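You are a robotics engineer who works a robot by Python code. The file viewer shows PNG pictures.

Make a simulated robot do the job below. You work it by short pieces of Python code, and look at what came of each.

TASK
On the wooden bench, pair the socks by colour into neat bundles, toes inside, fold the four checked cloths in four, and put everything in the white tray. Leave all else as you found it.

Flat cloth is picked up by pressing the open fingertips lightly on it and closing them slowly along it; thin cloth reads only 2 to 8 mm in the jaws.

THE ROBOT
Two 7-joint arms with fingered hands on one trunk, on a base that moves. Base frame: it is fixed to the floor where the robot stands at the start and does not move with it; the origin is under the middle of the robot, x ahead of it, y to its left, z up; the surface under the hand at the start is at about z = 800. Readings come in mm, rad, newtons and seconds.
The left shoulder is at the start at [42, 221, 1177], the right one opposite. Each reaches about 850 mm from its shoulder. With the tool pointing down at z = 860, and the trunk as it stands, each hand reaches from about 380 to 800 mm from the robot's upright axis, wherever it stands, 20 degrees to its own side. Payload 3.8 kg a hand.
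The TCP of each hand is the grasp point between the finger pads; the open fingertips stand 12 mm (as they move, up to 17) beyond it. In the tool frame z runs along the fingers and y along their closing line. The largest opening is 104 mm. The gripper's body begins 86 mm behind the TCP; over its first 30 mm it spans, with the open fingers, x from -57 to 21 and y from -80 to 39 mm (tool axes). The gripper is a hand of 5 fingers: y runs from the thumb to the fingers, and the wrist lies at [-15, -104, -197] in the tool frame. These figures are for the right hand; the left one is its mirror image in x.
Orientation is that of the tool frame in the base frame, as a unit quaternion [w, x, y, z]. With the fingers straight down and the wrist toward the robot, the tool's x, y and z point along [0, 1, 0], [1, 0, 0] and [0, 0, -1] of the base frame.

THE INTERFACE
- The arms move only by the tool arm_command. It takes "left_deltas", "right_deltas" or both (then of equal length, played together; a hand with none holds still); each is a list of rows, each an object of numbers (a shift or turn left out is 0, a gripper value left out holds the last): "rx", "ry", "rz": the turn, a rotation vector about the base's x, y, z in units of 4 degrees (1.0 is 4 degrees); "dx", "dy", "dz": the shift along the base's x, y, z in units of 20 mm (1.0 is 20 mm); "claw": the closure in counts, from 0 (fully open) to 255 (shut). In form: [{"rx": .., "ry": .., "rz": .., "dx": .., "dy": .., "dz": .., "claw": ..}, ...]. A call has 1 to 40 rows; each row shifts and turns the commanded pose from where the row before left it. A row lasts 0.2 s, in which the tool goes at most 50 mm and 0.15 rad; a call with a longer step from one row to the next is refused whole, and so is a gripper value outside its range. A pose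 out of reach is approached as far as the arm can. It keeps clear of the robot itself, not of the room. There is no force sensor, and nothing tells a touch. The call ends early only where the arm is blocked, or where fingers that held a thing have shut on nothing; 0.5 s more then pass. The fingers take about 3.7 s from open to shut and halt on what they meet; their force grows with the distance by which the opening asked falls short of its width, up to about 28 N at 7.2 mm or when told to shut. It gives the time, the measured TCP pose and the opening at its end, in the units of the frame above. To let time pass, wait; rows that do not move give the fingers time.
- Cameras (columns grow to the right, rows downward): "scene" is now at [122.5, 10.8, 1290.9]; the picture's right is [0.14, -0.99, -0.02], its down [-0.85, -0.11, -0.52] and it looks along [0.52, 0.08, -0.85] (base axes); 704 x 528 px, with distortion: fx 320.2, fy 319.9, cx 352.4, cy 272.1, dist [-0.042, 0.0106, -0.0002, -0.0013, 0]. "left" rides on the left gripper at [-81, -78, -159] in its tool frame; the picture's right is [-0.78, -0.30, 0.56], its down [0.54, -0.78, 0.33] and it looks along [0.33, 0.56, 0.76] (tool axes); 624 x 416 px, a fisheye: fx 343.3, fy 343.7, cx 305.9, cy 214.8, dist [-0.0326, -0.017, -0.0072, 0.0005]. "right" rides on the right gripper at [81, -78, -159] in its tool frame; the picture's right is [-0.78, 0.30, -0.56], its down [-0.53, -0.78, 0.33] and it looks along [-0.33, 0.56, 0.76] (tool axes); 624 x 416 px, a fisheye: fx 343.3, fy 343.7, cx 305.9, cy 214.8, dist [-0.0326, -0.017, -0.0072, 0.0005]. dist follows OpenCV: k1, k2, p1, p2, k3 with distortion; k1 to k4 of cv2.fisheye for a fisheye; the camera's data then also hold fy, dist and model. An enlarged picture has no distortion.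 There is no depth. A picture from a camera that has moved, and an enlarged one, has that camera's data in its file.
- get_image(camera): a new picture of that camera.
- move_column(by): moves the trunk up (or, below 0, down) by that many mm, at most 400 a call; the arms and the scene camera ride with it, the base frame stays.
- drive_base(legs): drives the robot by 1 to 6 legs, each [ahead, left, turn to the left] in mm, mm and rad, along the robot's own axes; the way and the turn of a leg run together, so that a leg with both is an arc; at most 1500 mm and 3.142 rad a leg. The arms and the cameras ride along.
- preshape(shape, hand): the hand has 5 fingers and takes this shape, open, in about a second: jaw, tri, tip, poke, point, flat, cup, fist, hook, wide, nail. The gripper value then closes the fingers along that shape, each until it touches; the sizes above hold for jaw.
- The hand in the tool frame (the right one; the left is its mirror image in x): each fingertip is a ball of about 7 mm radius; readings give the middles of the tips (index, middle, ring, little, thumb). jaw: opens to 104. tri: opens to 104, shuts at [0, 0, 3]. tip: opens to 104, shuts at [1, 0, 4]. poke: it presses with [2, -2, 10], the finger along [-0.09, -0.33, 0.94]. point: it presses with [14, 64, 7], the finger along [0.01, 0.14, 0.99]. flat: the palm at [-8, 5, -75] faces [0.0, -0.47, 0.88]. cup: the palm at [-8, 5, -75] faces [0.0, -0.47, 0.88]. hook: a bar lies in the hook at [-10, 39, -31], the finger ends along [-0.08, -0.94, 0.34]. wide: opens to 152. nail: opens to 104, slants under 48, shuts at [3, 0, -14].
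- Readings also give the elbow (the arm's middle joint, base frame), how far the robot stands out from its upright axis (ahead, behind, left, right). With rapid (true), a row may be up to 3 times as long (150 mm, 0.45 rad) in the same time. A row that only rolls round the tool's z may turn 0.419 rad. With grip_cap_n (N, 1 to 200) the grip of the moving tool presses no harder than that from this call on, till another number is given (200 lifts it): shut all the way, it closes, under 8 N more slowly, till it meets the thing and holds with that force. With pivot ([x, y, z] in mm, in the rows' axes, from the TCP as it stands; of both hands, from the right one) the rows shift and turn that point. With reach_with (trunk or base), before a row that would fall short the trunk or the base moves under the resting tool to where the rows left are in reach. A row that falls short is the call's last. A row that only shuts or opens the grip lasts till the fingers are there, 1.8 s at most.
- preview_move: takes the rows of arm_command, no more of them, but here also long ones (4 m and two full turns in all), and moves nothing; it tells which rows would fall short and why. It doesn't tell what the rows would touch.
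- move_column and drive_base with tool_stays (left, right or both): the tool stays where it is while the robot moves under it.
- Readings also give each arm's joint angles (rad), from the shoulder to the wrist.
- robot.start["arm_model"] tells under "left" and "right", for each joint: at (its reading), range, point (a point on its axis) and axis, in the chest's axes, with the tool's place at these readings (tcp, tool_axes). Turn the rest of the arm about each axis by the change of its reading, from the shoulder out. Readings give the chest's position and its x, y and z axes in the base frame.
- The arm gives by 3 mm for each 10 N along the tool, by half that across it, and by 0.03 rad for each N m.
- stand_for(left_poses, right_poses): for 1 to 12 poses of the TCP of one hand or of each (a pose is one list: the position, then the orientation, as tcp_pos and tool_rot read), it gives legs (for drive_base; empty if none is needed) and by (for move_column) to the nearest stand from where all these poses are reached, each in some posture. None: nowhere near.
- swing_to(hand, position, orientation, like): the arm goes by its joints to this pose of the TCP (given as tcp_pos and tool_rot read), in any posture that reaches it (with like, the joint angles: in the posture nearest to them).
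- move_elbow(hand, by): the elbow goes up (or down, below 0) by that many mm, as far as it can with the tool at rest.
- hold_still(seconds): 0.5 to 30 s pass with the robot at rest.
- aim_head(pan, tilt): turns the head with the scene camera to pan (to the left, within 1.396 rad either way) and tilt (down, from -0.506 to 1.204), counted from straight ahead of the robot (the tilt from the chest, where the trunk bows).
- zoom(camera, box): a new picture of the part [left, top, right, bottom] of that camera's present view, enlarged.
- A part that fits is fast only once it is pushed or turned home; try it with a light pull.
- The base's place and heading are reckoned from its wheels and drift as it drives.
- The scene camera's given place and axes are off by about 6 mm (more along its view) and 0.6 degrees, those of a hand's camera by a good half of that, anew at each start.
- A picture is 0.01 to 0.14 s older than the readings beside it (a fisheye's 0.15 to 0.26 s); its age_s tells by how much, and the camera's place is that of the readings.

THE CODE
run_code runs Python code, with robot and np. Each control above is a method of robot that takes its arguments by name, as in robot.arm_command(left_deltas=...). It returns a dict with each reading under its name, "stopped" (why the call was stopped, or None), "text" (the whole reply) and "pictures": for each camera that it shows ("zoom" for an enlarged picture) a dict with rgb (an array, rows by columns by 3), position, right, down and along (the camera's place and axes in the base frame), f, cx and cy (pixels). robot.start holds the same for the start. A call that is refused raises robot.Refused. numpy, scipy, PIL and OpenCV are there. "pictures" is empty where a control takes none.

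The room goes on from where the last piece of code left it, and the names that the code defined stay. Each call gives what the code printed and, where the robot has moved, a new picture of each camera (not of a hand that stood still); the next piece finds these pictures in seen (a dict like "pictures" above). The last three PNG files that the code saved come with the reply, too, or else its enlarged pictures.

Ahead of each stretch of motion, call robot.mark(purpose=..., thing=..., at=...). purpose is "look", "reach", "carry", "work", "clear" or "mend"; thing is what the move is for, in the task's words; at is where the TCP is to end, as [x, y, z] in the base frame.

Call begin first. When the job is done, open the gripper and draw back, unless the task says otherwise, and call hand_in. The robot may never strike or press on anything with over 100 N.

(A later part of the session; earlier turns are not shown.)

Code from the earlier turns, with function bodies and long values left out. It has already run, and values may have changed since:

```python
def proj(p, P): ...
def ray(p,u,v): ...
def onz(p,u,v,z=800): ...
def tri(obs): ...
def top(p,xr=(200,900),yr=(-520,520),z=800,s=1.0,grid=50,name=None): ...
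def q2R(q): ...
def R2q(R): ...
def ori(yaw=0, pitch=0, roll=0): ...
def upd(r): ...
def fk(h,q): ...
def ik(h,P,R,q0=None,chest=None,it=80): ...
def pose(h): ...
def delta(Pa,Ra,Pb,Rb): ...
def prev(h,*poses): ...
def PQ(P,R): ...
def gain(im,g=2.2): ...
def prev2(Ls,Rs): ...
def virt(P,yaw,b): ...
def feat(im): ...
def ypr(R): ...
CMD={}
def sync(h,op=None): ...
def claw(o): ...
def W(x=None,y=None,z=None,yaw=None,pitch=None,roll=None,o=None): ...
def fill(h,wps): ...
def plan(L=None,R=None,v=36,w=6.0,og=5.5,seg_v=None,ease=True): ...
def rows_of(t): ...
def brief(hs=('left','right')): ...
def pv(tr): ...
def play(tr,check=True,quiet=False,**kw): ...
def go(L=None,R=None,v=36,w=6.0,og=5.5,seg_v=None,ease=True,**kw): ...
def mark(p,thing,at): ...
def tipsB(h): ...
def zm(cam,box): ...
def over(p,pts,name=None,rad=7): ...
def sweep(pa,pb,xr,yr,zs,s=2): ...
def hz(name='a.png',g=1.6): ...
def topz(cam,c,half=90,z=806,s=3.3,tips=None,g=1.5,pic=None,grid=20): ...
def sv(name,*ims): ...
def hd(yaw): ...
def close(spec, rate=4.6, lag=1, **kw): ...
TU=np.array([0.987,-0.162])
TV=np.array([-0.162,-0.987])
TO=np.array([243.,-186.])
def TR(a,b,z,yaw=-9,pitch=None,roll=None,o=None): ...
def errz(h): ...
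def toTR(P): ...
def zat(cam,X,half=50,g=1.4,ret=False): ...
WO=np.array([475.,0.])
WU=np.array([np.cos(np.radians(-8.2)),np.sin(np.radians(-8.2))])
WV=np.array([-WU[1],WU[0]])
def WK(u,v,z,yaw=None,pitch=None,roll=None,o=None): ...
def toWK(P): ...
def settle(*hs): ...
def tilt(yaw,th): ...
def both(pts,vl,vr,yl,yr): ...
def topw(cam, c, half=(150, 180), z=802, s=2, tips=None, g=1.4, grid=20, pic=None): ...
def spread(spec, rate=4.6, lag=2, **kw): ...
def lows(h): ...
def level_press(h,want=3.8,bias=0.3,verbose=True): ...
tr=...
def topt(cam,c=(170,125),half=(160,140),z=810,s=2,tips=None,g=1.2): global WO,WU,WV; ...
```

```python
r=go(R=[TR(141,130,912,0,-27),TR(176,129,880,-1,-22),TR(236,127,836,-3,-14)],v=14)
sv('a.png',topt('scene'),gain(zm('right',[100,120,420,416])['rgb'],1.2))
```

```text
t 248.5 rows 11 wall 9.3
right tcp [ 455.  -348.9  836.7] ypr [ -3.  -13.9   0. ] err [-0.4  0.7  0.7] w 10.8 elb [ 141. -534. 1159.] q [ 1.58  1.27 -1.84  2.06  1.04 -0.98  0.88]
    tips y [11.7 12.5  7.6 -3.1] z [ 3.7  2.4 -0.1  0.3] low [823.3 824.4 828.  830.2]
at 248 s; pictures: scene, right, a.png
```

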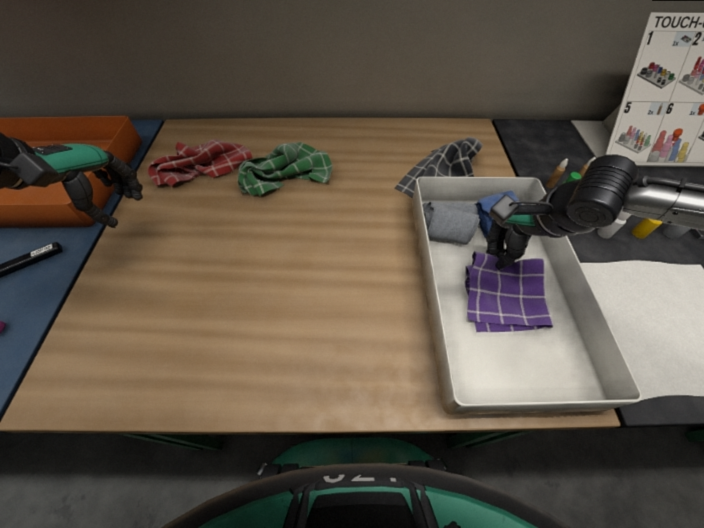

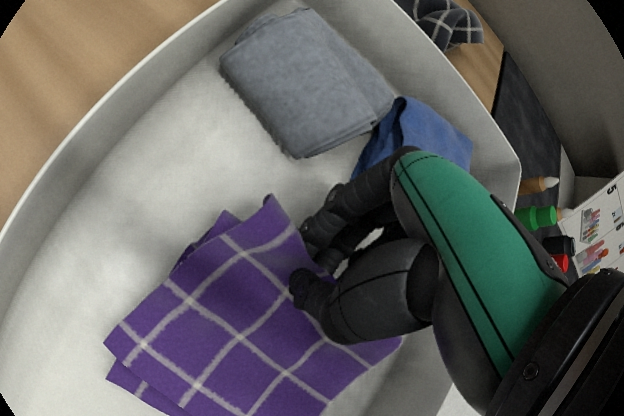

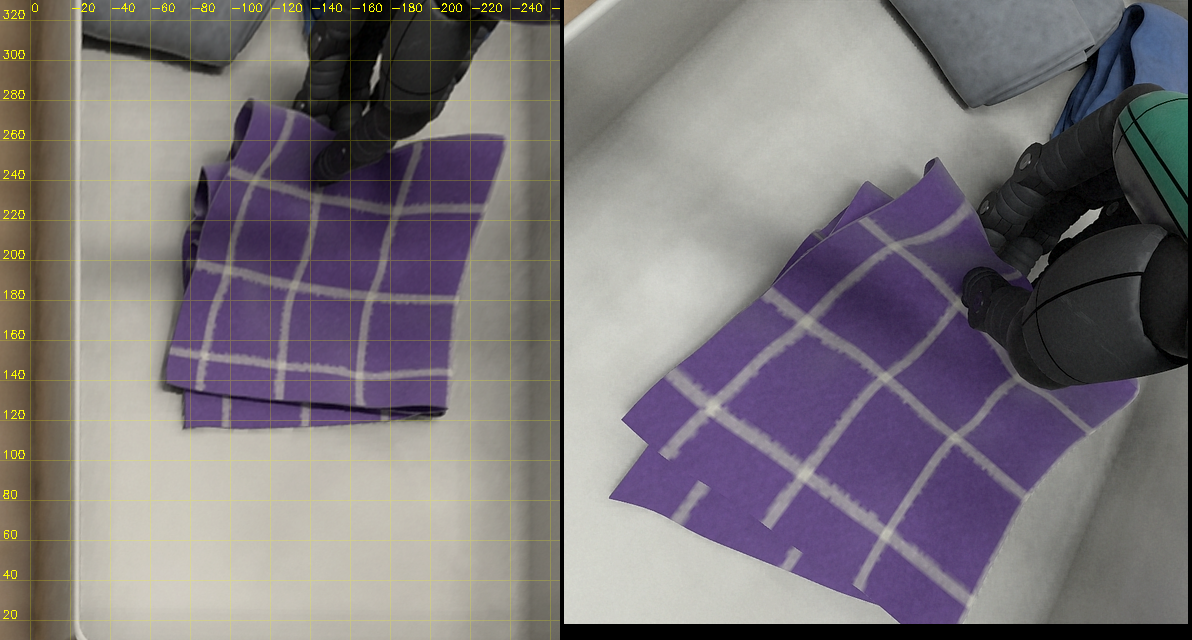

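```python
sv('a.png',zat('scene',TR(185,85,815)[:3],44,g=1.7),zat('right',TR(185,80,815)[:3],85,g=1.7))
```

```text
at 248 s; pictures: a.png
```

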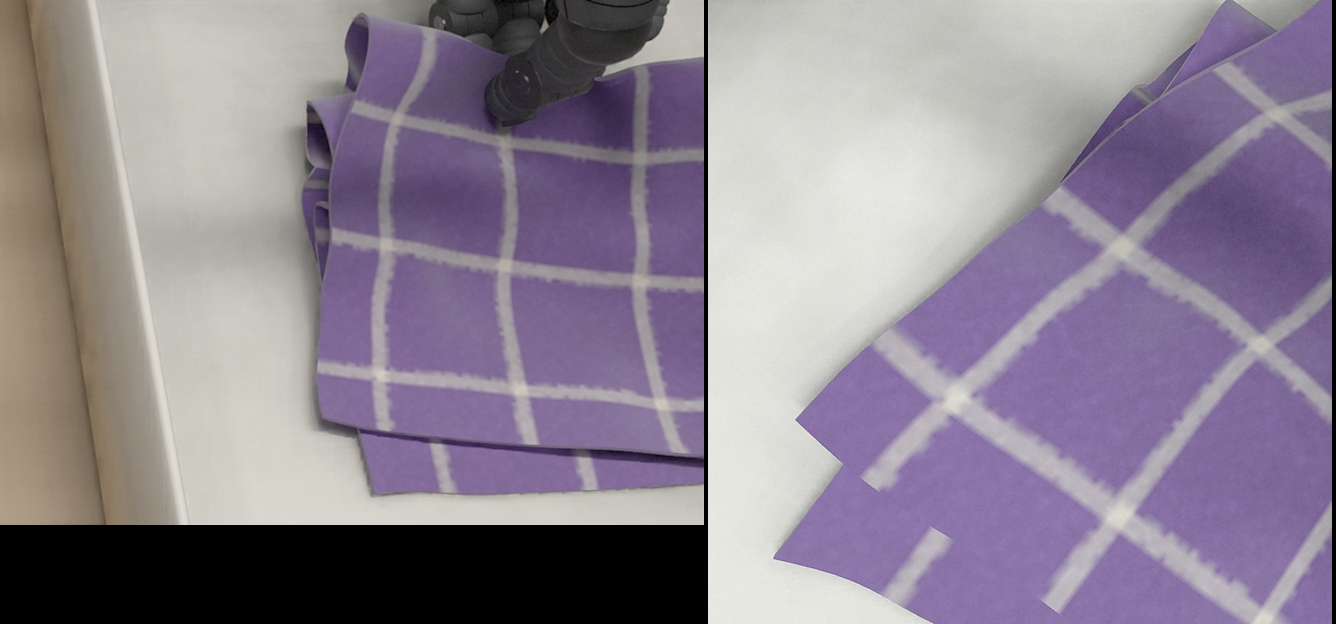

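```python
mark('clear','purple cloth',(590,-150,950))
r=go(R=[TR(239,127,826,-3,-12,0,10),TR(246,127,828,-3,-10,0,30),TR(250,125,880,-3,-6,0,36),TR(300,50,945,0,0,0,42),W(590,-140,950,5,2,0,44)],seg_v=[10,None,20,34,34])
sv('a.png',topt('scene'),zat('scene',TR(190,135,815)[:3],58,g=1.4))
sv('b.png',zat('left',(800,30,815),95),zat('right',(800,30,815),95))
sv('c.png',topz('scene',(810,-10),half=140,z=802,s=2.3),topz('right',(810,-10),half=140,z=805,s=2.3))
```

```text
t 252.3 rows 17 wall 7.7
right tcp [ 590.1 -138.7  951.1] ypr [ 4.7  2.2 -0. ] err [0.1 1.3 1.1] w 43.7 elb [ 297. -435. 1181.] q [ 1.71  0.64 -1.7   1.85  0.94 -1.12  1.17]
    tips y [ 26.5  28.9  28.8 -30. ] z [4.3 4.  1.  3.1] low [940.8 941.2 944.2 939.9]
at 252 s; pictures: scene, right, a.png, b.png, c.png
```

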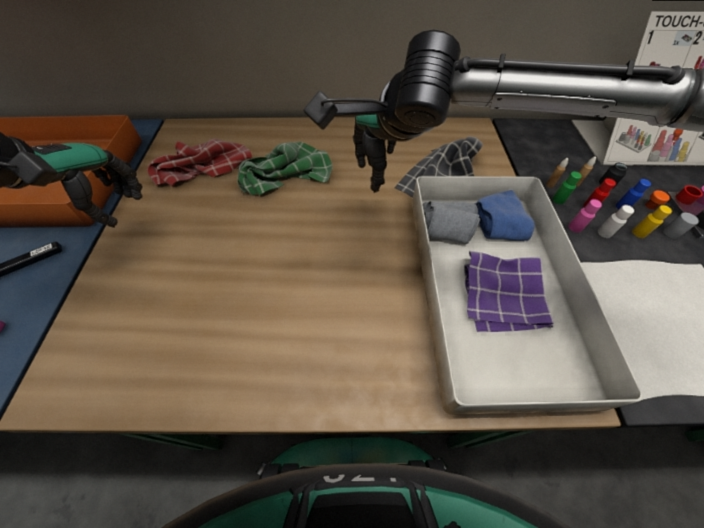

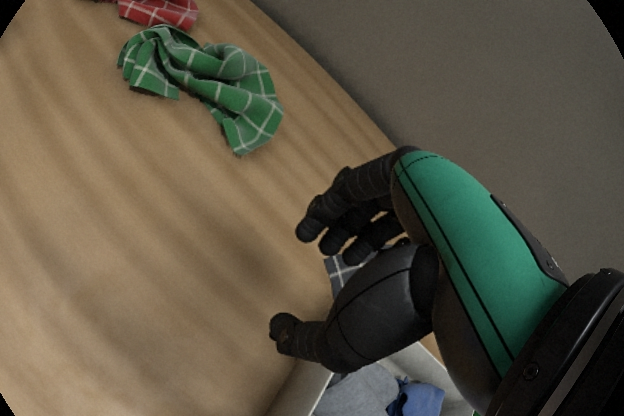

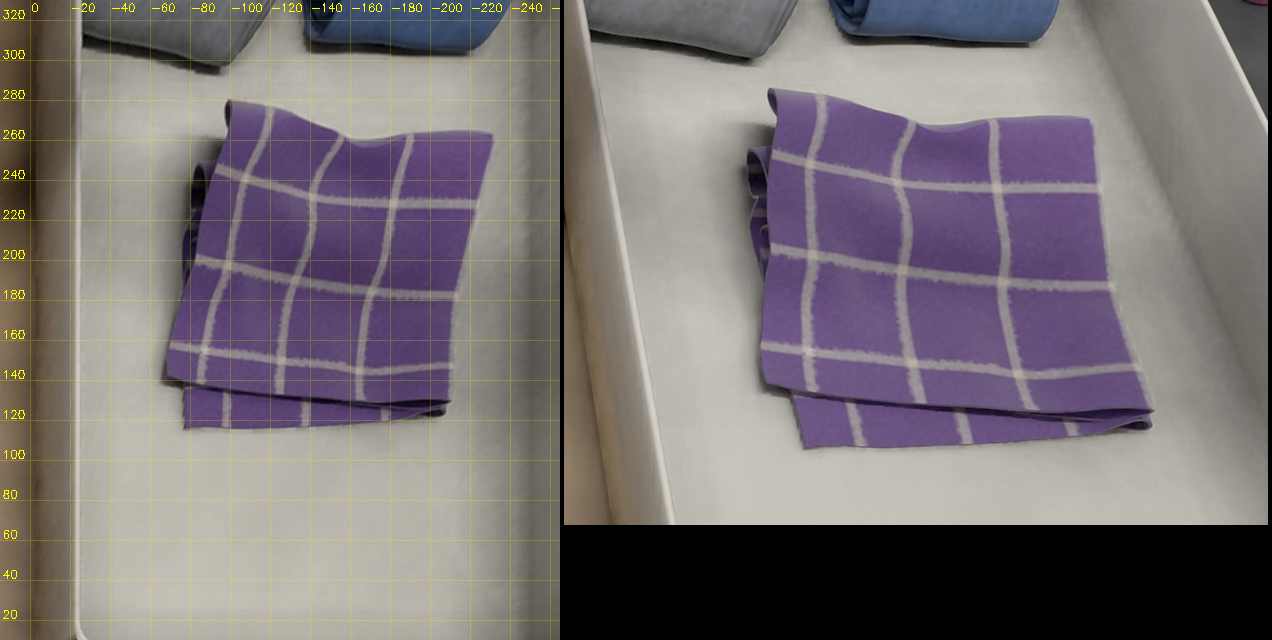

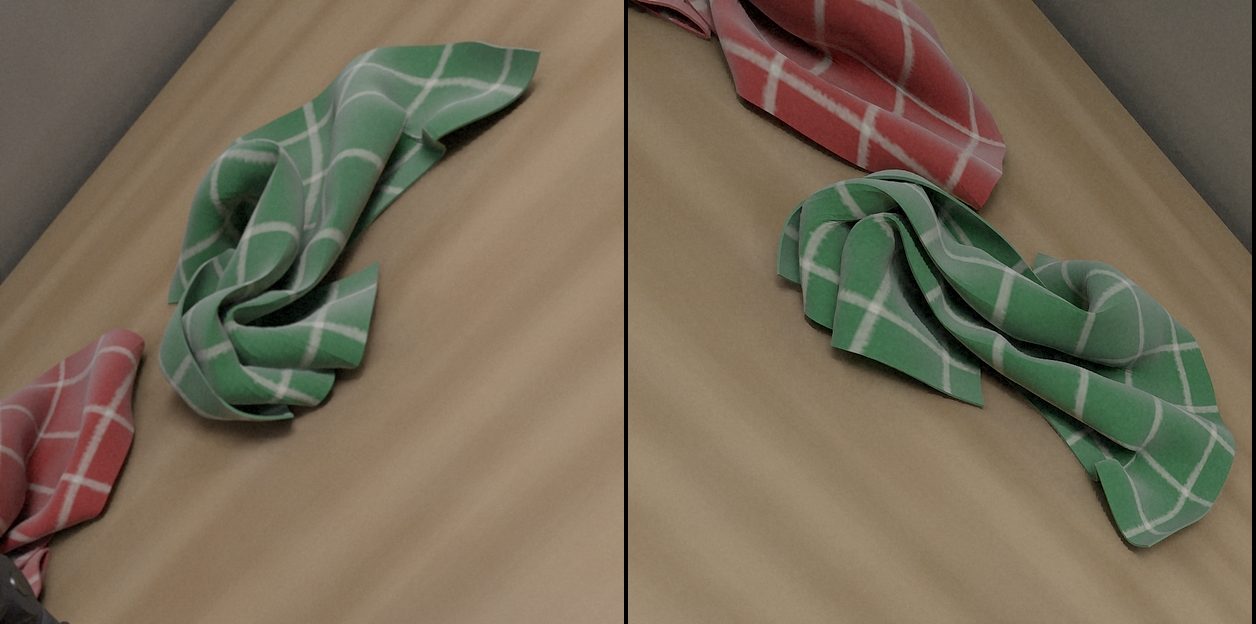

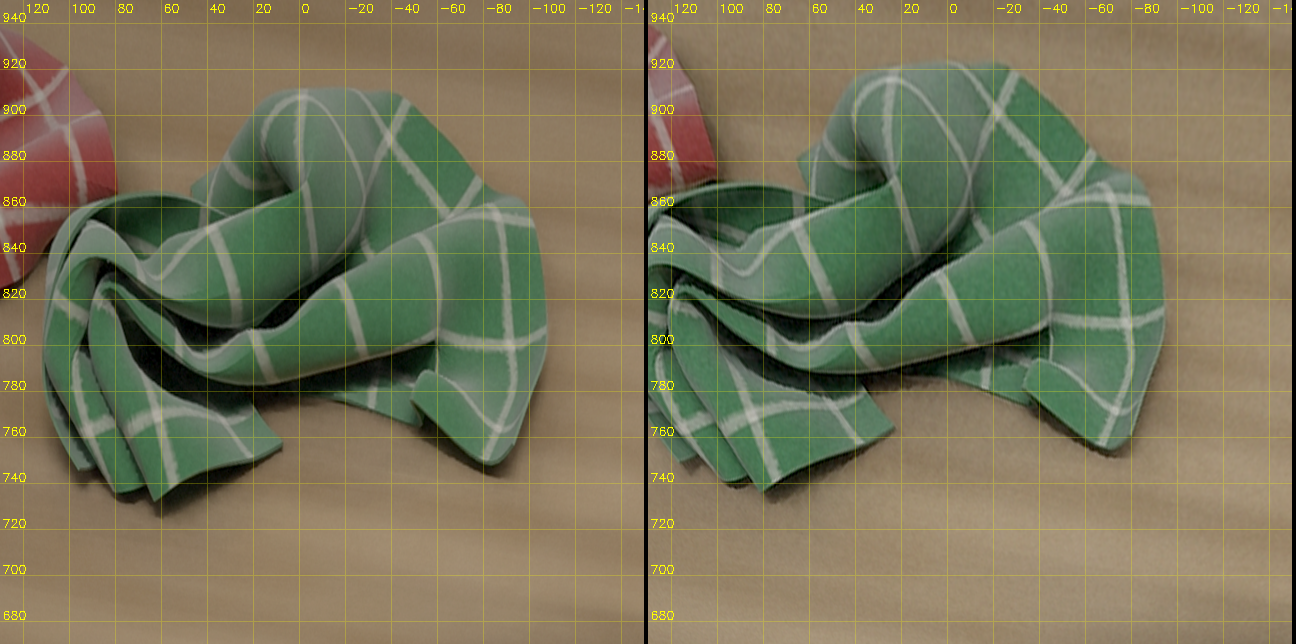

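```python
X=(770,-75,810)
g1=zat('scene',X,22,ret=True); g2=zat('left',X,35,ret=True); g3=zat('right',X,42,ret=True)
sv('a.png',gain(g1['rgb'],1.5)); sv('b.png',gain(g2['rgb'],1.5),gain(g3['rgb'],1.5))
```

```text
at 252 s; pictures: a.png, b.png
```

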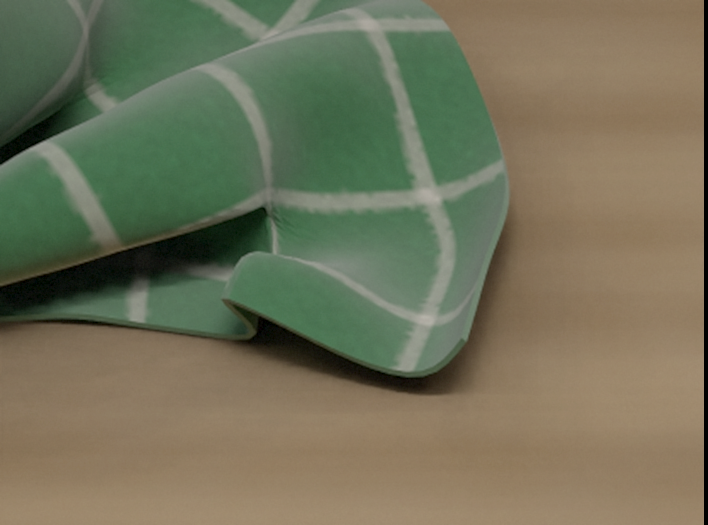

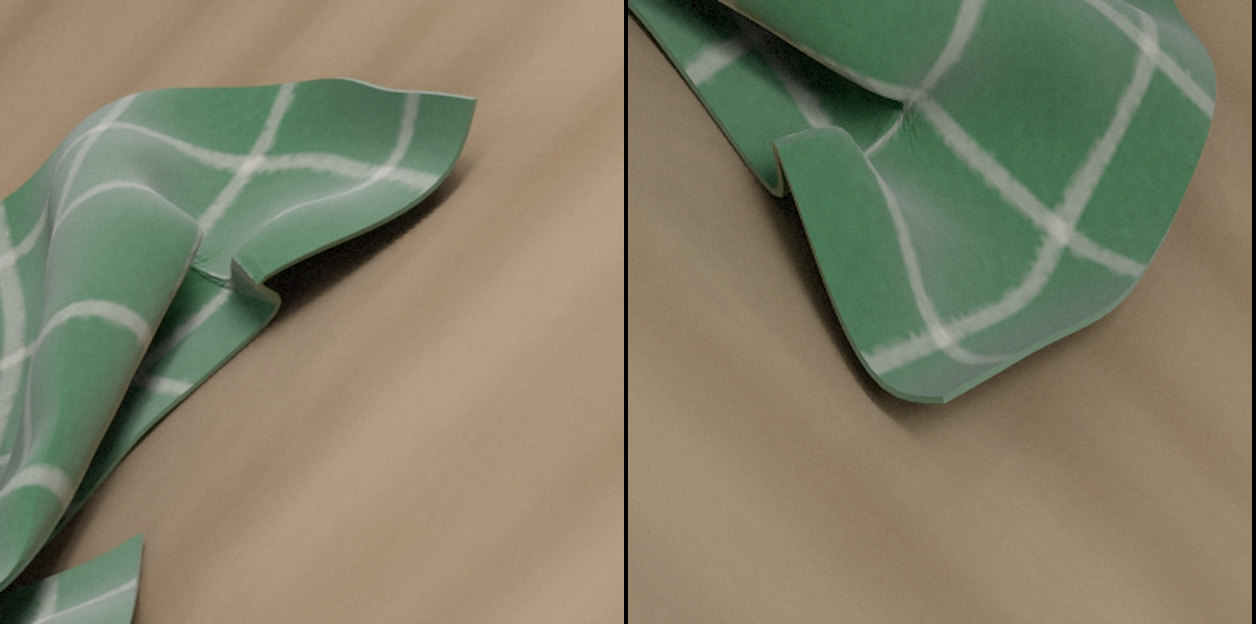

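```python
for nm,a,b,c in [('tip',(465,340),(476,99),(317,402)),('x11',(428,320),(385,175),(312,342)),('edge1',(405,370),(435,184),(242,365)),('x12',(428,197),(252,163),(434,228)),('edge2',(500,167),(288,85),(515,272)),('loop',(224,298),(232,258),(147,145))]:
    X,res=tri([(g1,*a),(g2,*b)]); print(nm,X,res,'right sees',onz(g3,*c,X[2]+3.5).round(1),'s+r',tri([(g1,*a),(g3,*c)]))
```

```text
tip [742.5 -91.9 812.6] [1.1 1.1] right sees [751.2 -79.5 816.1] s+r (array([773.1, -87.6, 789.2]), array([6.8, 6.8]))
x11 [762.3 -86.6 801.2] [1.5 1.5] right sees [770.8 -73.6 804.7] s+r (array([787.4, -81.3, 783.8]), array([7.3, 7.3]))
edge1 [745.6 -80.3 804.2] [1.3 1.3] right sees [754.5 -66.9 807.7] s+r (array([768. , -74.4, 789. ]), array([7.6, 7.6]))
x12 [799.3 -91.4 800.9] [1. 1.] right sees [811.1 -78.5 804.4] s+r (array([849.6, -87.7, 764.5]), array([7.5, 7.5]))
edge2 [ 798.2 -106.   807.2] [0.9 0.9] right sees [809.4 -94.1 810.7] s+r (array([ 868.4, -106.4,  753.6]), array([6.5, 6.5]))
loop [767.8 -48.8 812.9] [2.8 2.8] right sees [770.8 -34.3 816.4] s+r (array([764.4, -41.6, 817.3]), array([8., 8.]))
at 252 s; pictures: none, as the robot has not moved
```

```python
for pit in (6,12,18,24):
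    for P in [(757,-79,818),(775,-72,818)]:
        print(pit,P,prev('right',(P,ori(22,pit))).split('\n')[0][:150])
```

```text
6 (757, -79, 818) every row is in reach
6 (775, -72, 818) right hand would fall short: row 1 (row 1: the arm is stretched; short by 10.0 mm and 0.017 rad; the last pose is in reach with the trunk moved by -10
12 (757, -79, 818) every row is in reach
12 (775, -72, 818) every row is in reach
18 (757, -79, 818) every row is in reach
18 (775, -72, 818) every row is in reach
24 (757, -79, 818) every row is in reach
24 (775, -72, 818) every row is in reach
at 252 s; pictures: scene
```

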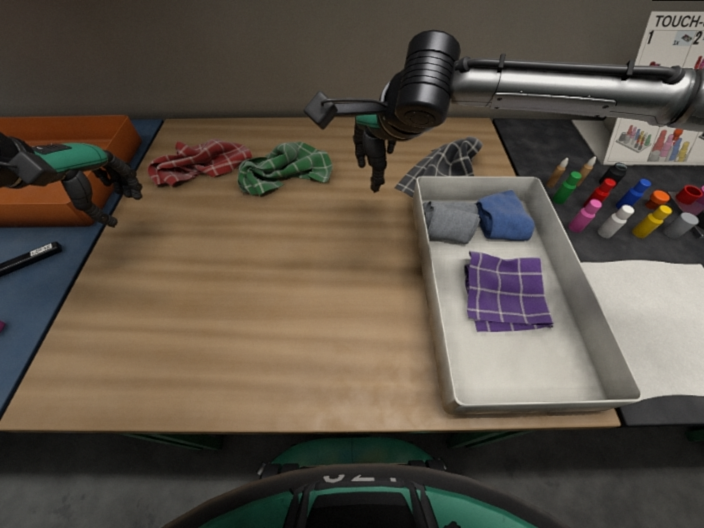

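```python
mark('reach','green cloth, corner',(768,-73,816))
r=go(R=[W(700,-100,900,17,9,0,36),W(758,-78,846,22,12,0,34)])
sv('a.png',topz('right',(765,-70),half=70,z=815,s=4,tips=tipsB('right')),topz('right',(765,-70),half=70,z=805,s=4,tips=tipsB('right')))
```

```text
t 254.2 rows 7 wall 1.7
right tcp [757.6 -77.5 846.5] ypr [21.9 12.  -0.1] err [-0.4  0.5  0.5] w 36.5 elb [ 350. -293. 1107.] q [ 1.45  0.11 -1.7   0.81  1.18 -0.48  0.43]
    tips y [ 24.3  25.7  24.9 -25.5] z [ 4.3  3.8 -0.5  1.4] low [840.3 841.1 845.2 832.8]
at 254 s; pictures: scene, right, a.png
```

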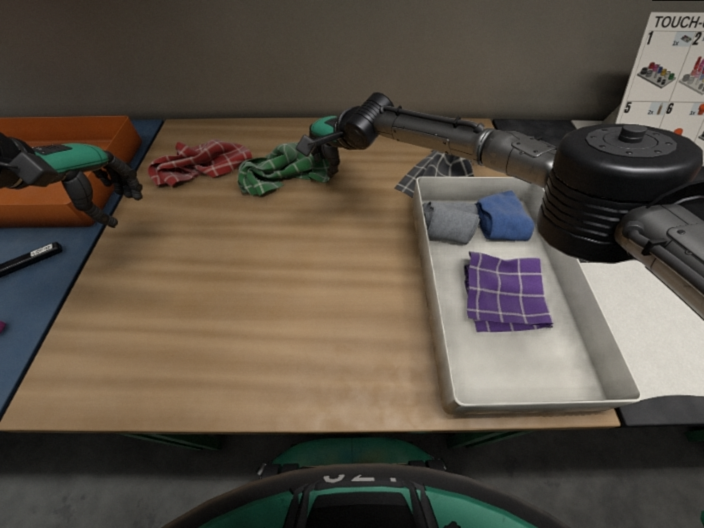

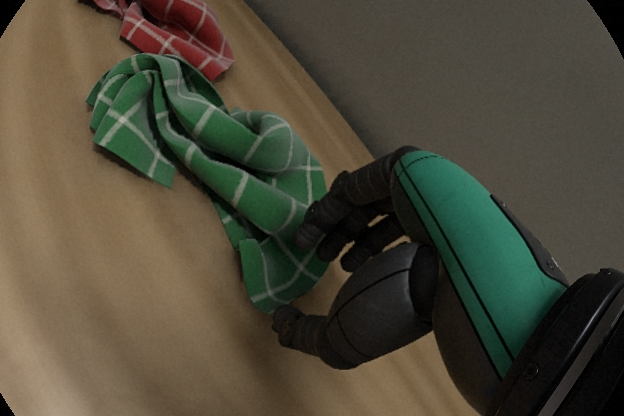

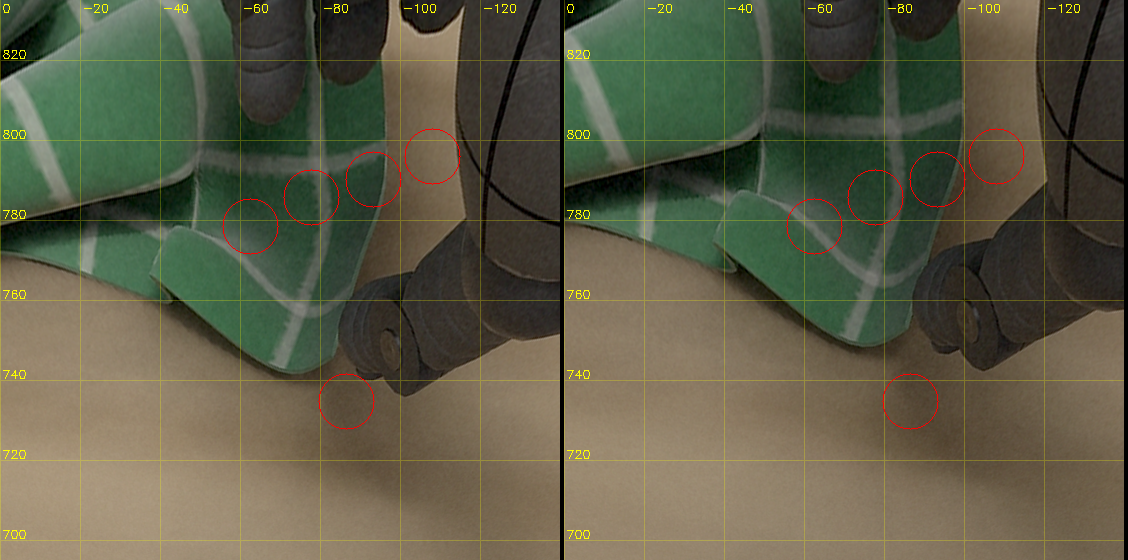

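```python
r=go(R=[W(756,-81,826),W(756,-81,815.5)],seg_v=[14,8])
r=go(R=[W(758,-80,815,o=26),W(769,-76,812,o=0)],og=4.5,ease=False,grip_cap_n=10)
sv('a.png',gain(zm('right',[200,180,400,380])['rgb'],1.5),zat('left',(765,-80,815),45))
```

```text
t 255.2 rows 4 wall 1.4
right tcp [755.7 -80.1 816.6] ypr [21.7 12.  -0.1] err [-0.3  0.9  1.1] w 36.7 elb [ 347. -284. 1090.] q [ 1.39  0.08 -1.69  0.74  1.18 -0.43  0.39]
    tips y [ 24.3  25.7  24.9 -25.5] z [ 4.3  3.8 -0.5  1.4] low [810.4 811.2 815.3 802.9]
t 257.3 rows 8 wall 5.7
right tcp [768.1 -75.5 812.3] ypr [21.9 12.  -0.1] err [-0.9  0.5  0.3] w 6.8 elb [ 347. -252. 1084.] q [ 1.36 -0.03 -1.63  0.53  1.32 -0.42  0.16]
    tips y [ 7.5  7.8  5.8 -4.5] z [ 2.6  3.2 -0.5  1.2] low [804.3 803.8 807.  803.2]
at 257 s; pictures: scene, right, a.png
```

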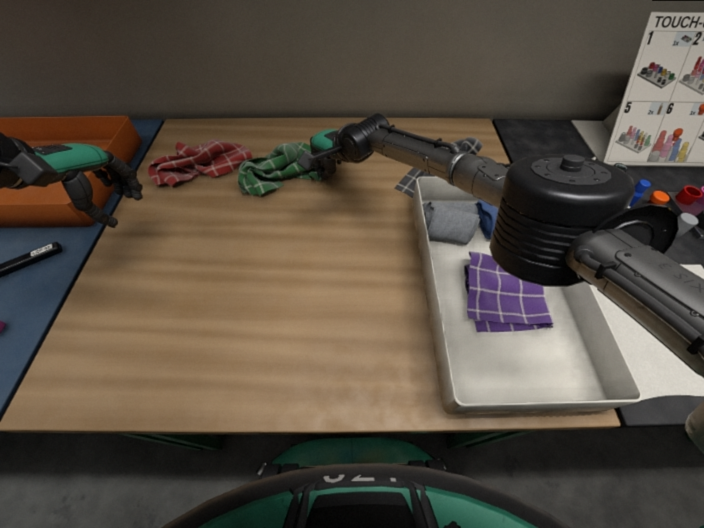

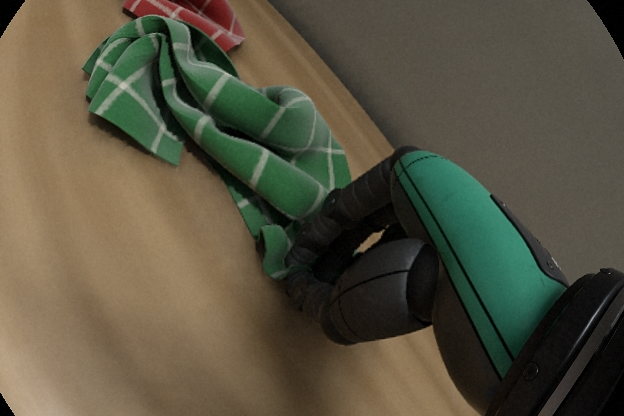

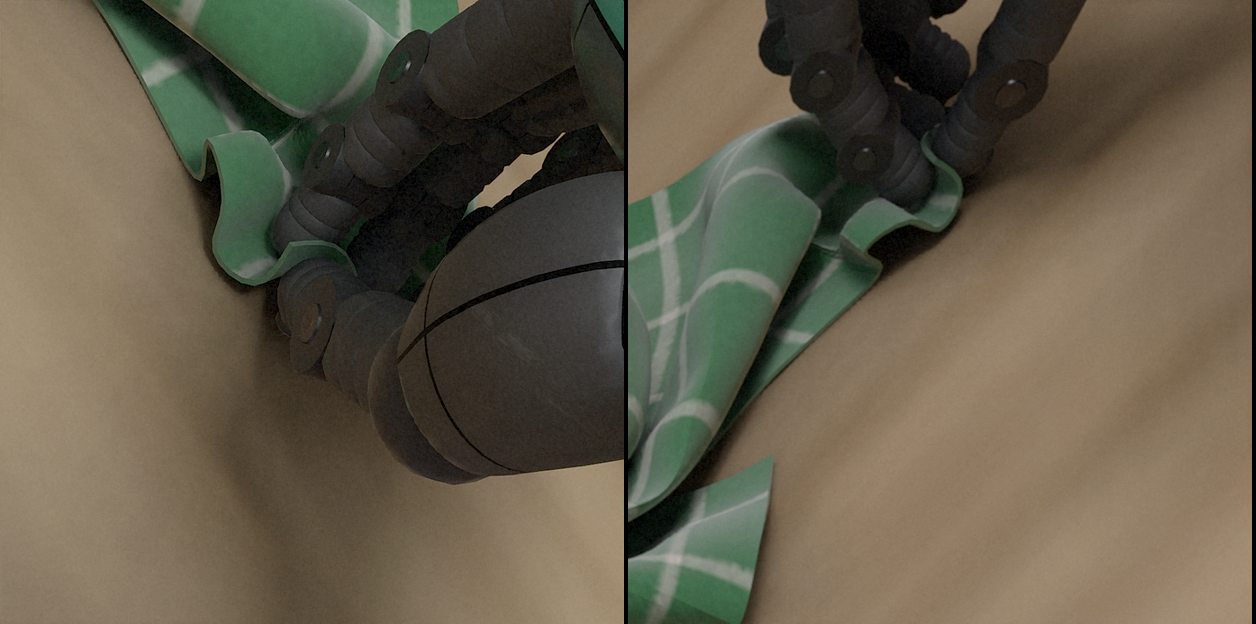

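```python
mark('carry','green cloth',(520,-120,930))
r=go(R=[W(755,-80,845,22,12),W(660,-100,915,25,8),W(520,-125,930,30,4)],seg_v=[14,24,26])
sv('a.png',topz('scene',(660,-10),half=190,z=803,s=1.7,grid=50),zat('left',(680,0,830),110))
```

```text
t 260.8 rows 15 wall 11.2
right tcp [ 519.7 -124.8  930.3] ypr [29.8  4.  -0.1] err [-0.3  0.2  0.3] w 4.1 elb [ 258. -475. 1175.] q [ 1.7   0.83 -1.76  2.09  0.98 -0.86  0.83]
    tips y [ 8.3  6.7  2.  -4.5] z [ 3.9  3.4 -0.1  1.2] low [920.  920.4 923.6 921.8]
at 261 s; pictures: scene, right, a.png
```

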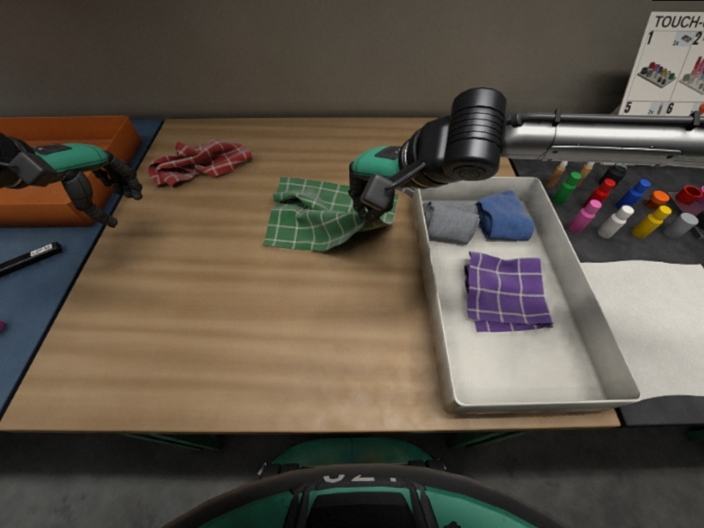

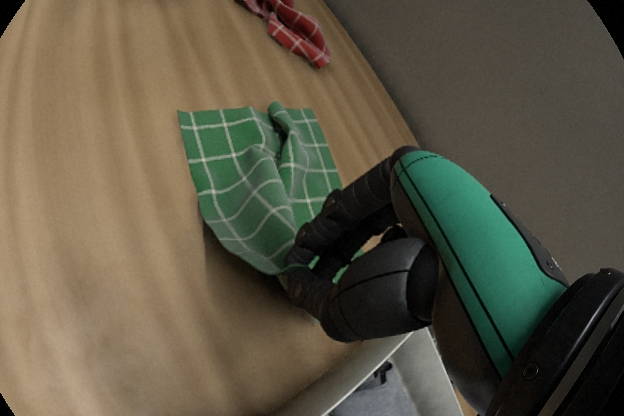

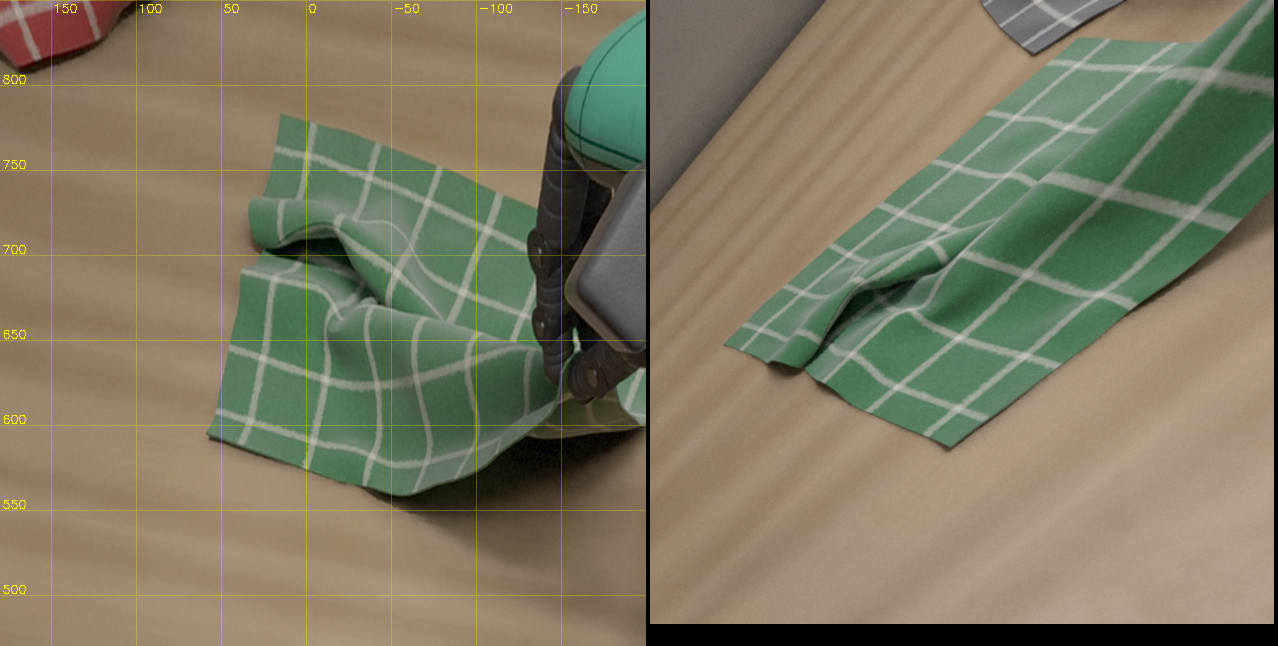

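```python
mark('reach','green cloth, second corner',(603,15,807))
r=go(L=[W(602,110,885,-62,2,0,44),W(602,14,830,-88,1.3,0,44)])
sv('a.png',topz('left',(610,20),half=70,z=801,s=4,tips=tipsB('left')))
```

```text
t 264.0 rows 12 wall 9.1
left tcp [601.5  13.4 829.6] ypr [-88.2   1.4  -0.1] err [-0.5 -0.6 -0.4] w 42.9 elb [ 367.  333. 1084.] q [ 1.24  0.75 -1.37  1.41  1.81 -0.96 -0.95]
    tips y [ 29.3  28.9  30.3 -29.7] z [ 3.8  4.1 -0.5  2.9] low [819.5 819.2 823.8 819. ]
at 264 s; pictures: scene, left, a.png
```

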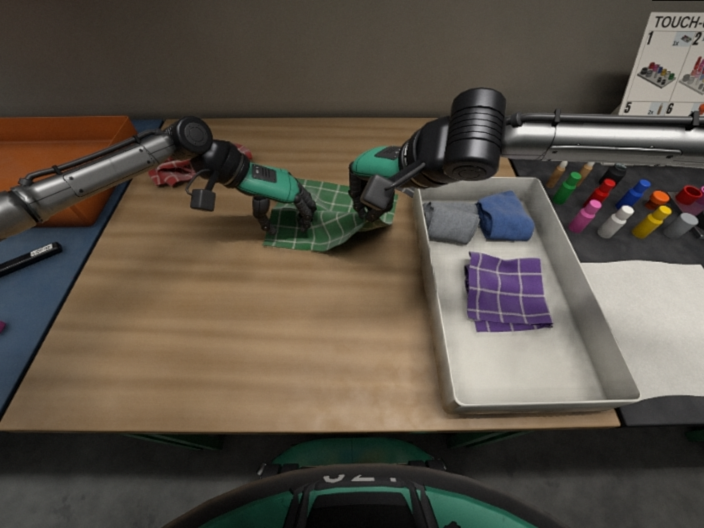

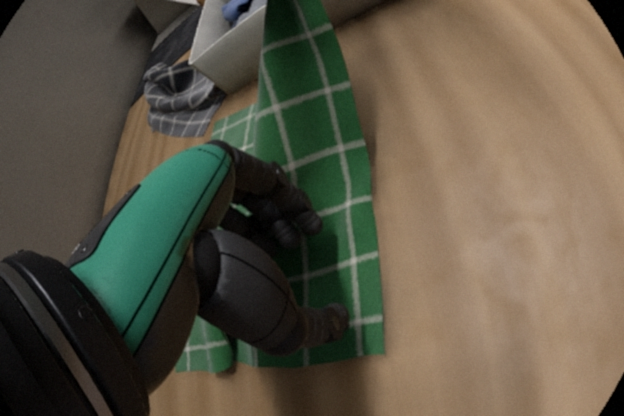

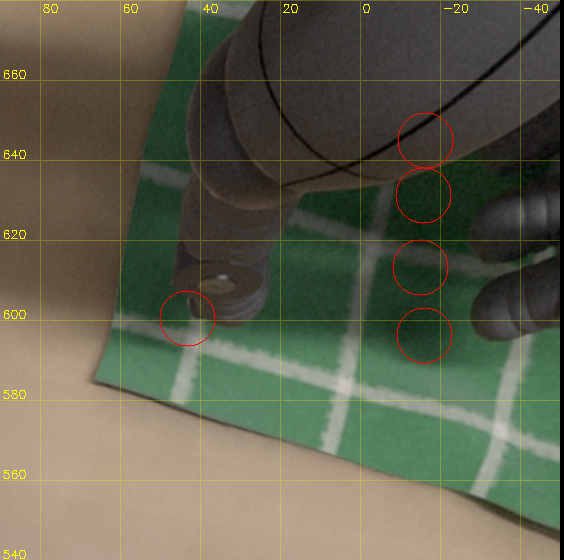

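```python
def pinch(h,cap=11,want=3.6,k=0.0,dpit=2.5,stop_at=0):
    if errz(h)<1.6:
        go(**{h[0].upper():[W(z=CMD[h][2]-3)]},v=3)
    dp,dz=level_press(h,want)
    c=CMD[h].copy(); o=c[6]; p1=c[4]+np.clip(dp,-1.5,1.5); z1=c[2]+min(dz,0.8); e=c[:3]+hd(c[3])*k*0.5*(o-4)*(1-stop_at/o)
    return go(**{h[0].upper():[W(z=z1,pitch=p1,o=o-3),W(e[0],e[1],z1-0.7,pitch=p1+dpit*(1-stop_at/o),o=stop_at)]},og=4.3,ease=False,grip_cap_n=cap)
r=go(L=[W(591,21,819,-94,1.2),W(590.5,21.5,807)],seg_v=[12,7])
r=pinch('left')
sv('a.png',gain(zm('left',[220,170,440,390])['rgb'],1.5),zat('scene',(595,20,815),35))
```

```text
t 265.2 rows 5 wall 4.4
left tcp [591.1  20.4 811. ] ypr [-93.9   1.3   0. ] err [ 0.6 -1.1  4. ] w 43.5 elb [ 364.  332. 1074.] q [ 1.2   0.74 -1.36  1.38  1.84 -1.   -1.09]
    tips y [ 29.3  28.9  30.3 -29.7] z [ 3.8  4.1 -0.5  2.9] low [800.8 800.5 805.2 800.4]
level: dp 0.2 dz 0.4
t 267.9 rows 11 wall 11.1
left tcp [591.2  20.7 809.1] ypr [-94.    3.9   0.1] err [ 0.7 -0.8  2.4] w 12.7 elb [ 360.  335. 1070.] q [ 1.17  0.75 -1.33  1.37  1.88 -0.99 -1.15]
    tips y [11.9 13.2  9.2 -4.1] z [ 3.   2.5  0.2 -0.6] low [799.9 800.5 802.6 802.4]
at 268 s; pictures: scene, left, a.png
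```

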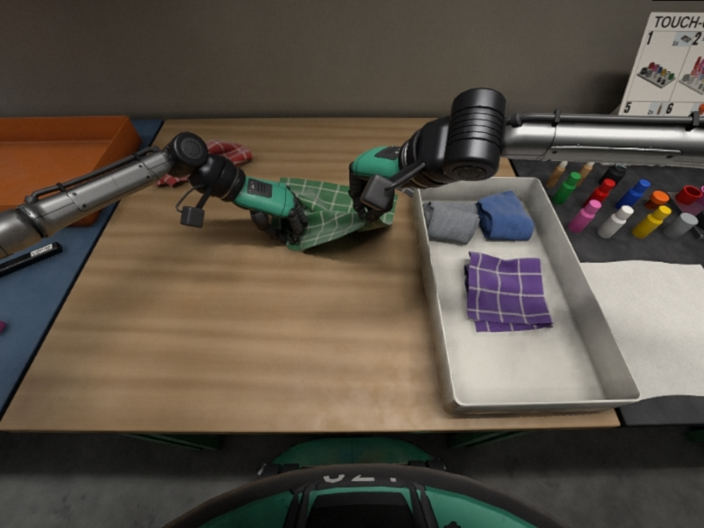

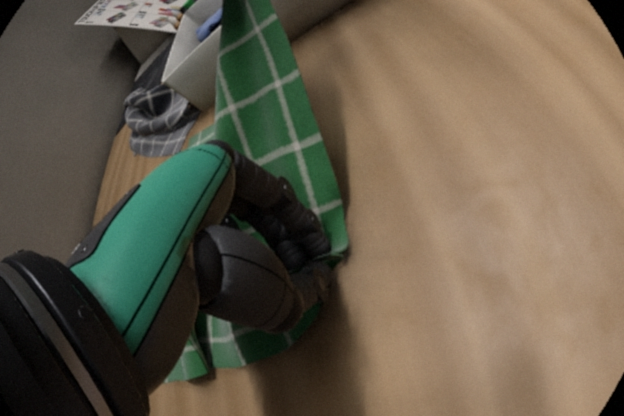

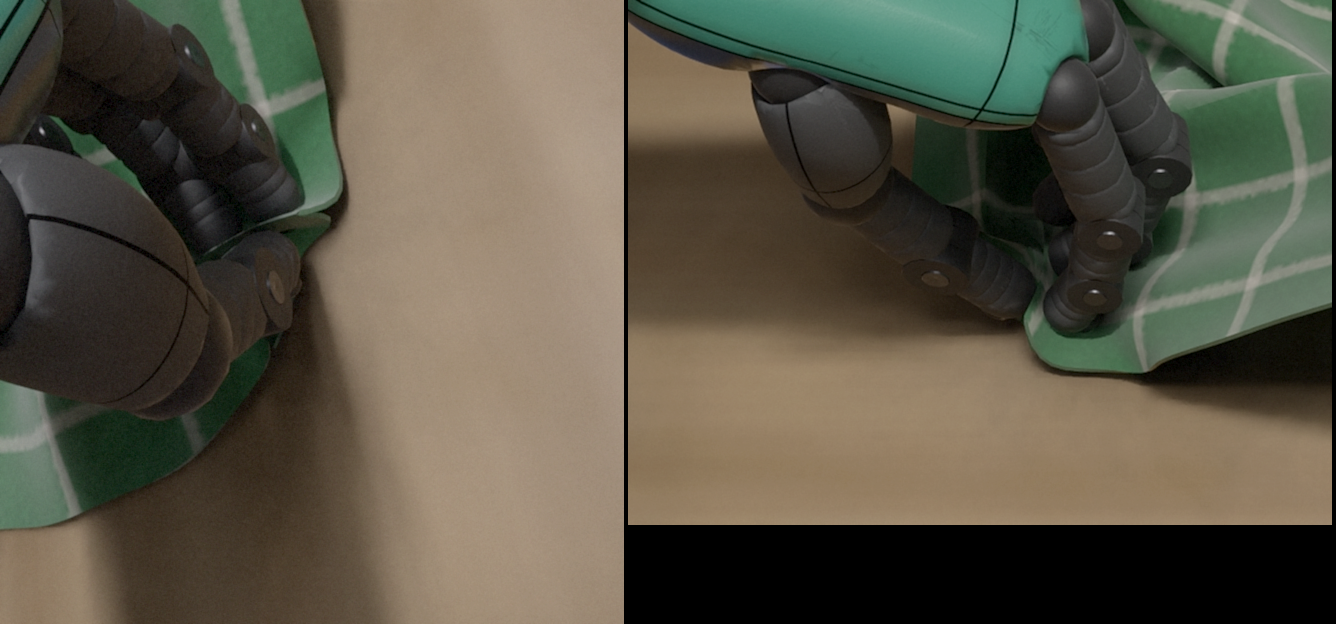

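```python
brief(['right'])
mark('work','green cloth, spread it',WK(-70,-124,1085))
tr=plan(L=[W(575,25,865,-92,3),WK(20,66,985,-88,0),WK(-70,72,1085,*tilt(-84,-5))],R=[W(515,-127,945,31,4),WK(10,-124,1005,34,0),WK(-70,-124,1085,*tilt(37,-5))],seg_v=[18,26,26])
r=play(tr)
sv('a.png',zat('scene',WK(-70,-10,960)[:3],130))
```

```text
right tcp [ 519.5 -124.5  930.3] ypr [30.   4.  -0.1] err [-0.5  0.5  0.3] w 4.1 elb [ 258. -475. 1175.] q [ 1.7   0.83 -1.76  2.08  0.98 -0.86  0.83]
    tips y [ 8.3  6.7  2.  -4.5] z [ 3.9  3.4 -0.1  1.2] low [920.  920.4 923.6 921.8]
t 271.6 rows 16 wall 18.5
left tcp [ 415.8   80.9 1084.7] ypr [-84.2  -1.2  -5. ] err [-0.2 -0.3 -0.3] w 7.3 elb [ 267.  447. 1182.] q [ 1.62  1.32 -1.14  2.24  2.09 -1.31 -0.35]
    tips y [ 9.7 10.6  4.7 -5.2] z [ 3.   3.7 -0.1  1.3] low [1075.  1072.8 1075.2 1076.6]
right tcp [ 387.6 -112.7 1085.5] ypr [36.9 -3.2  3.4] err [-0.4  0.   0.5] w 4.1 elb [ 214. -496. 1247.] q [ 2.05  0.96 -1.52  2.37  1.64 -1.16  0.72]
    tips y [ 8.3  6.7  2.  -4.5] z [ 3.9  3.4 -0.1  1.2] low [1074.5 1074.1 1076.9 1077.6]
at 272 s; pictures: scene, right, left, a.png
```

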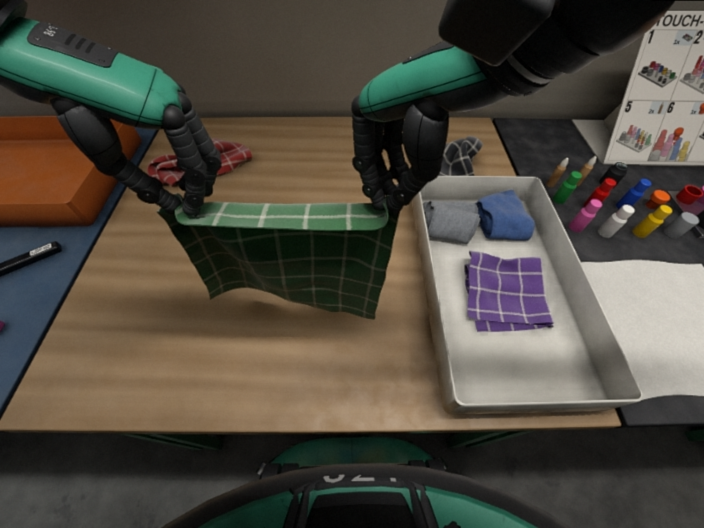

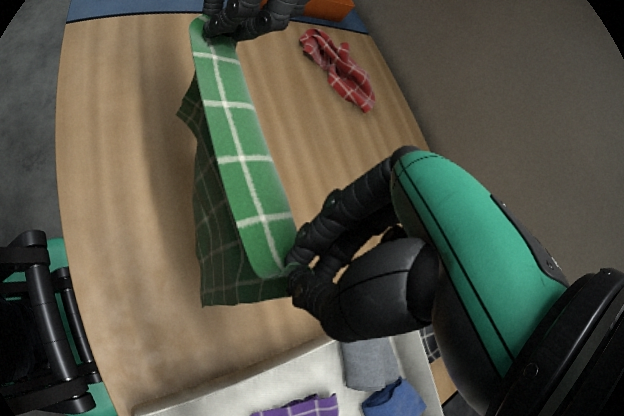

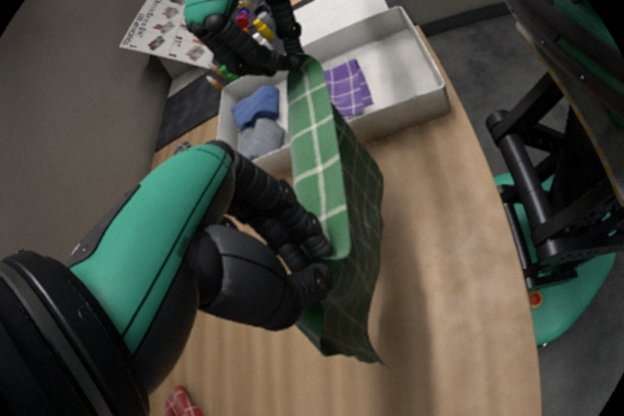

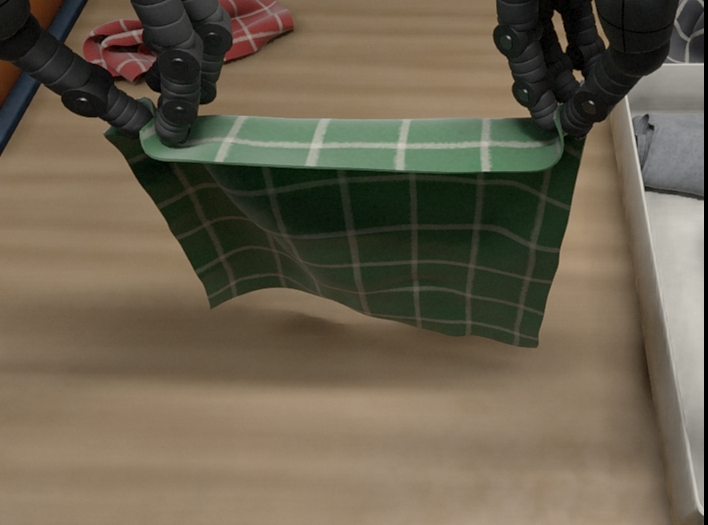

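```python
zs=zat('scene',WK(-70,-10,960)[:3],130,ret=True); pl=robot.get_image(camera='left')['pictures']['left']; pr=robot.get_image(camera='right')['pictures']['right']
sv('a.png',gain(zs['rgb'],1.8),gain(pl['rgb'],1.5)); sv('b.png',gain(pr['rgb'],1.5))
```

```text
at 274 s; pictures: a.png, b.png
```

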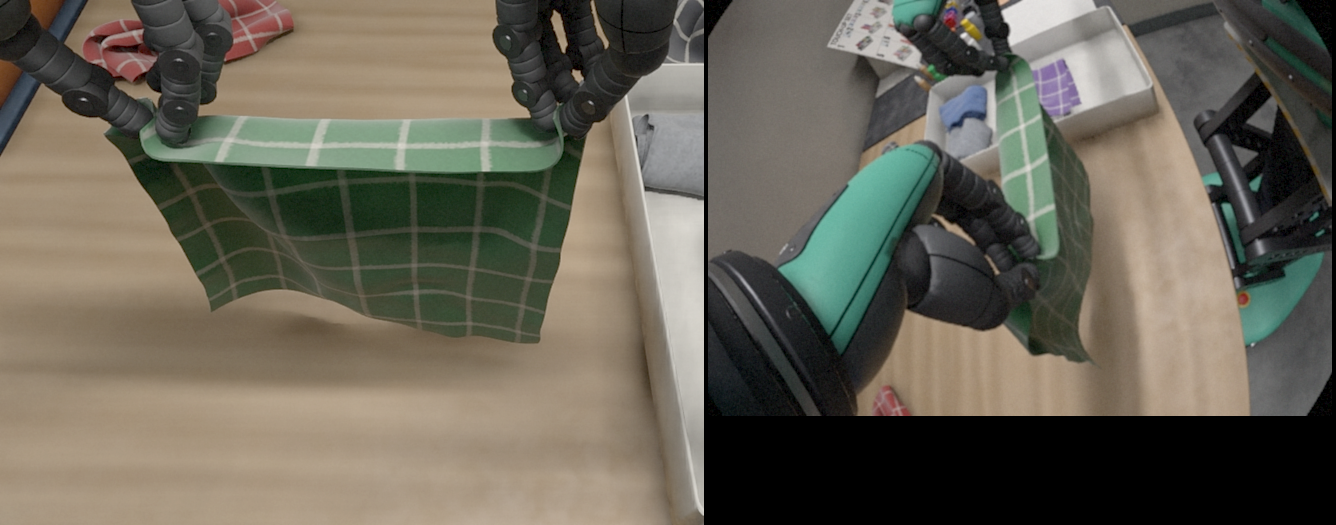

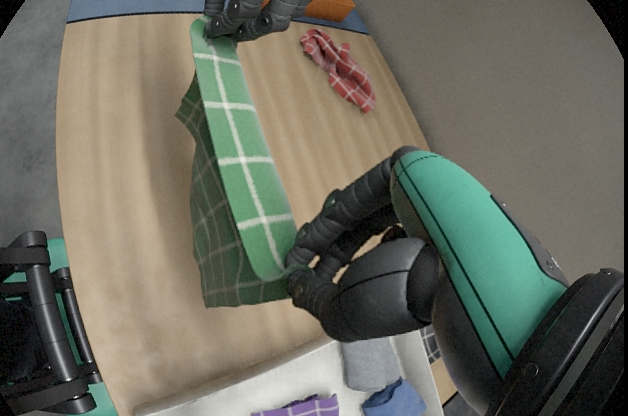

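```python
a=tri([(zs,212,312),(pl,382,362)]); b=tri([(zs,539,343),(pr,205,307)]); c=tri([(zs,212,312),(pr,176,114)])
for x in (a,b,c): print(x,toWK(x[0]))
```

```text
(array([451.8, 127.4, 854.7]), array([3.3, 3.3])) [-41.1 122.8]
(array([ 382.8, -113.2,  853.6]), array([5.4, 5.4])) [ -75.1 -125.2]
(array([437.6, 122.6, 882.5]), array([6.2, 6.2])) [-54.5 116. ]
at 274 s; pictures: none, as the robot has not moved
```

```python
mark('work','green cloth, first fold',WK(50,-124,816))
r=go(**both([(-58,1052,-4),(-15,1022,0),(70,975,4),(150,925,6),(215,890,8)],72,-124,-84,37),v=22)
sv('a.png',topw('scene',(130,0)))
```

```text
t 277.8 rows 18 wall 23.2
left tcp [698.4  39.9 889.9] ypr [-84.3   1.8   7.6] err [ 0.3 -0.7 -0.1] w 7.3 elb [ 388.  308. 1106.] q [ 1.35  0.66 -1.3   1.14  1.81 -1.03 -1.07]
    tips y [ 9.7 10.6  4.7 -5.2] z [ 3.   3.7 -0.1  1.3] low [879.5 881.  886.9 881.4]
right tcp [ 669.7 -152.5  890.2] ypr [37.3  5.6 -5.7] err [-0.4  0.9  0.2] w 4.1 elb [ 311. -414. 1153.] q [ 1.61  0.55 -1.76  1.41  1.31 -0.61  0.19]
    tips y [ 8.3  6.7  2.  -4.5] z [ 3.9  3.4 -0.1  1.2] low [879.5 881.6 886.2 881.5]
at 278 s; pictures: scene, right, left, a.png
```

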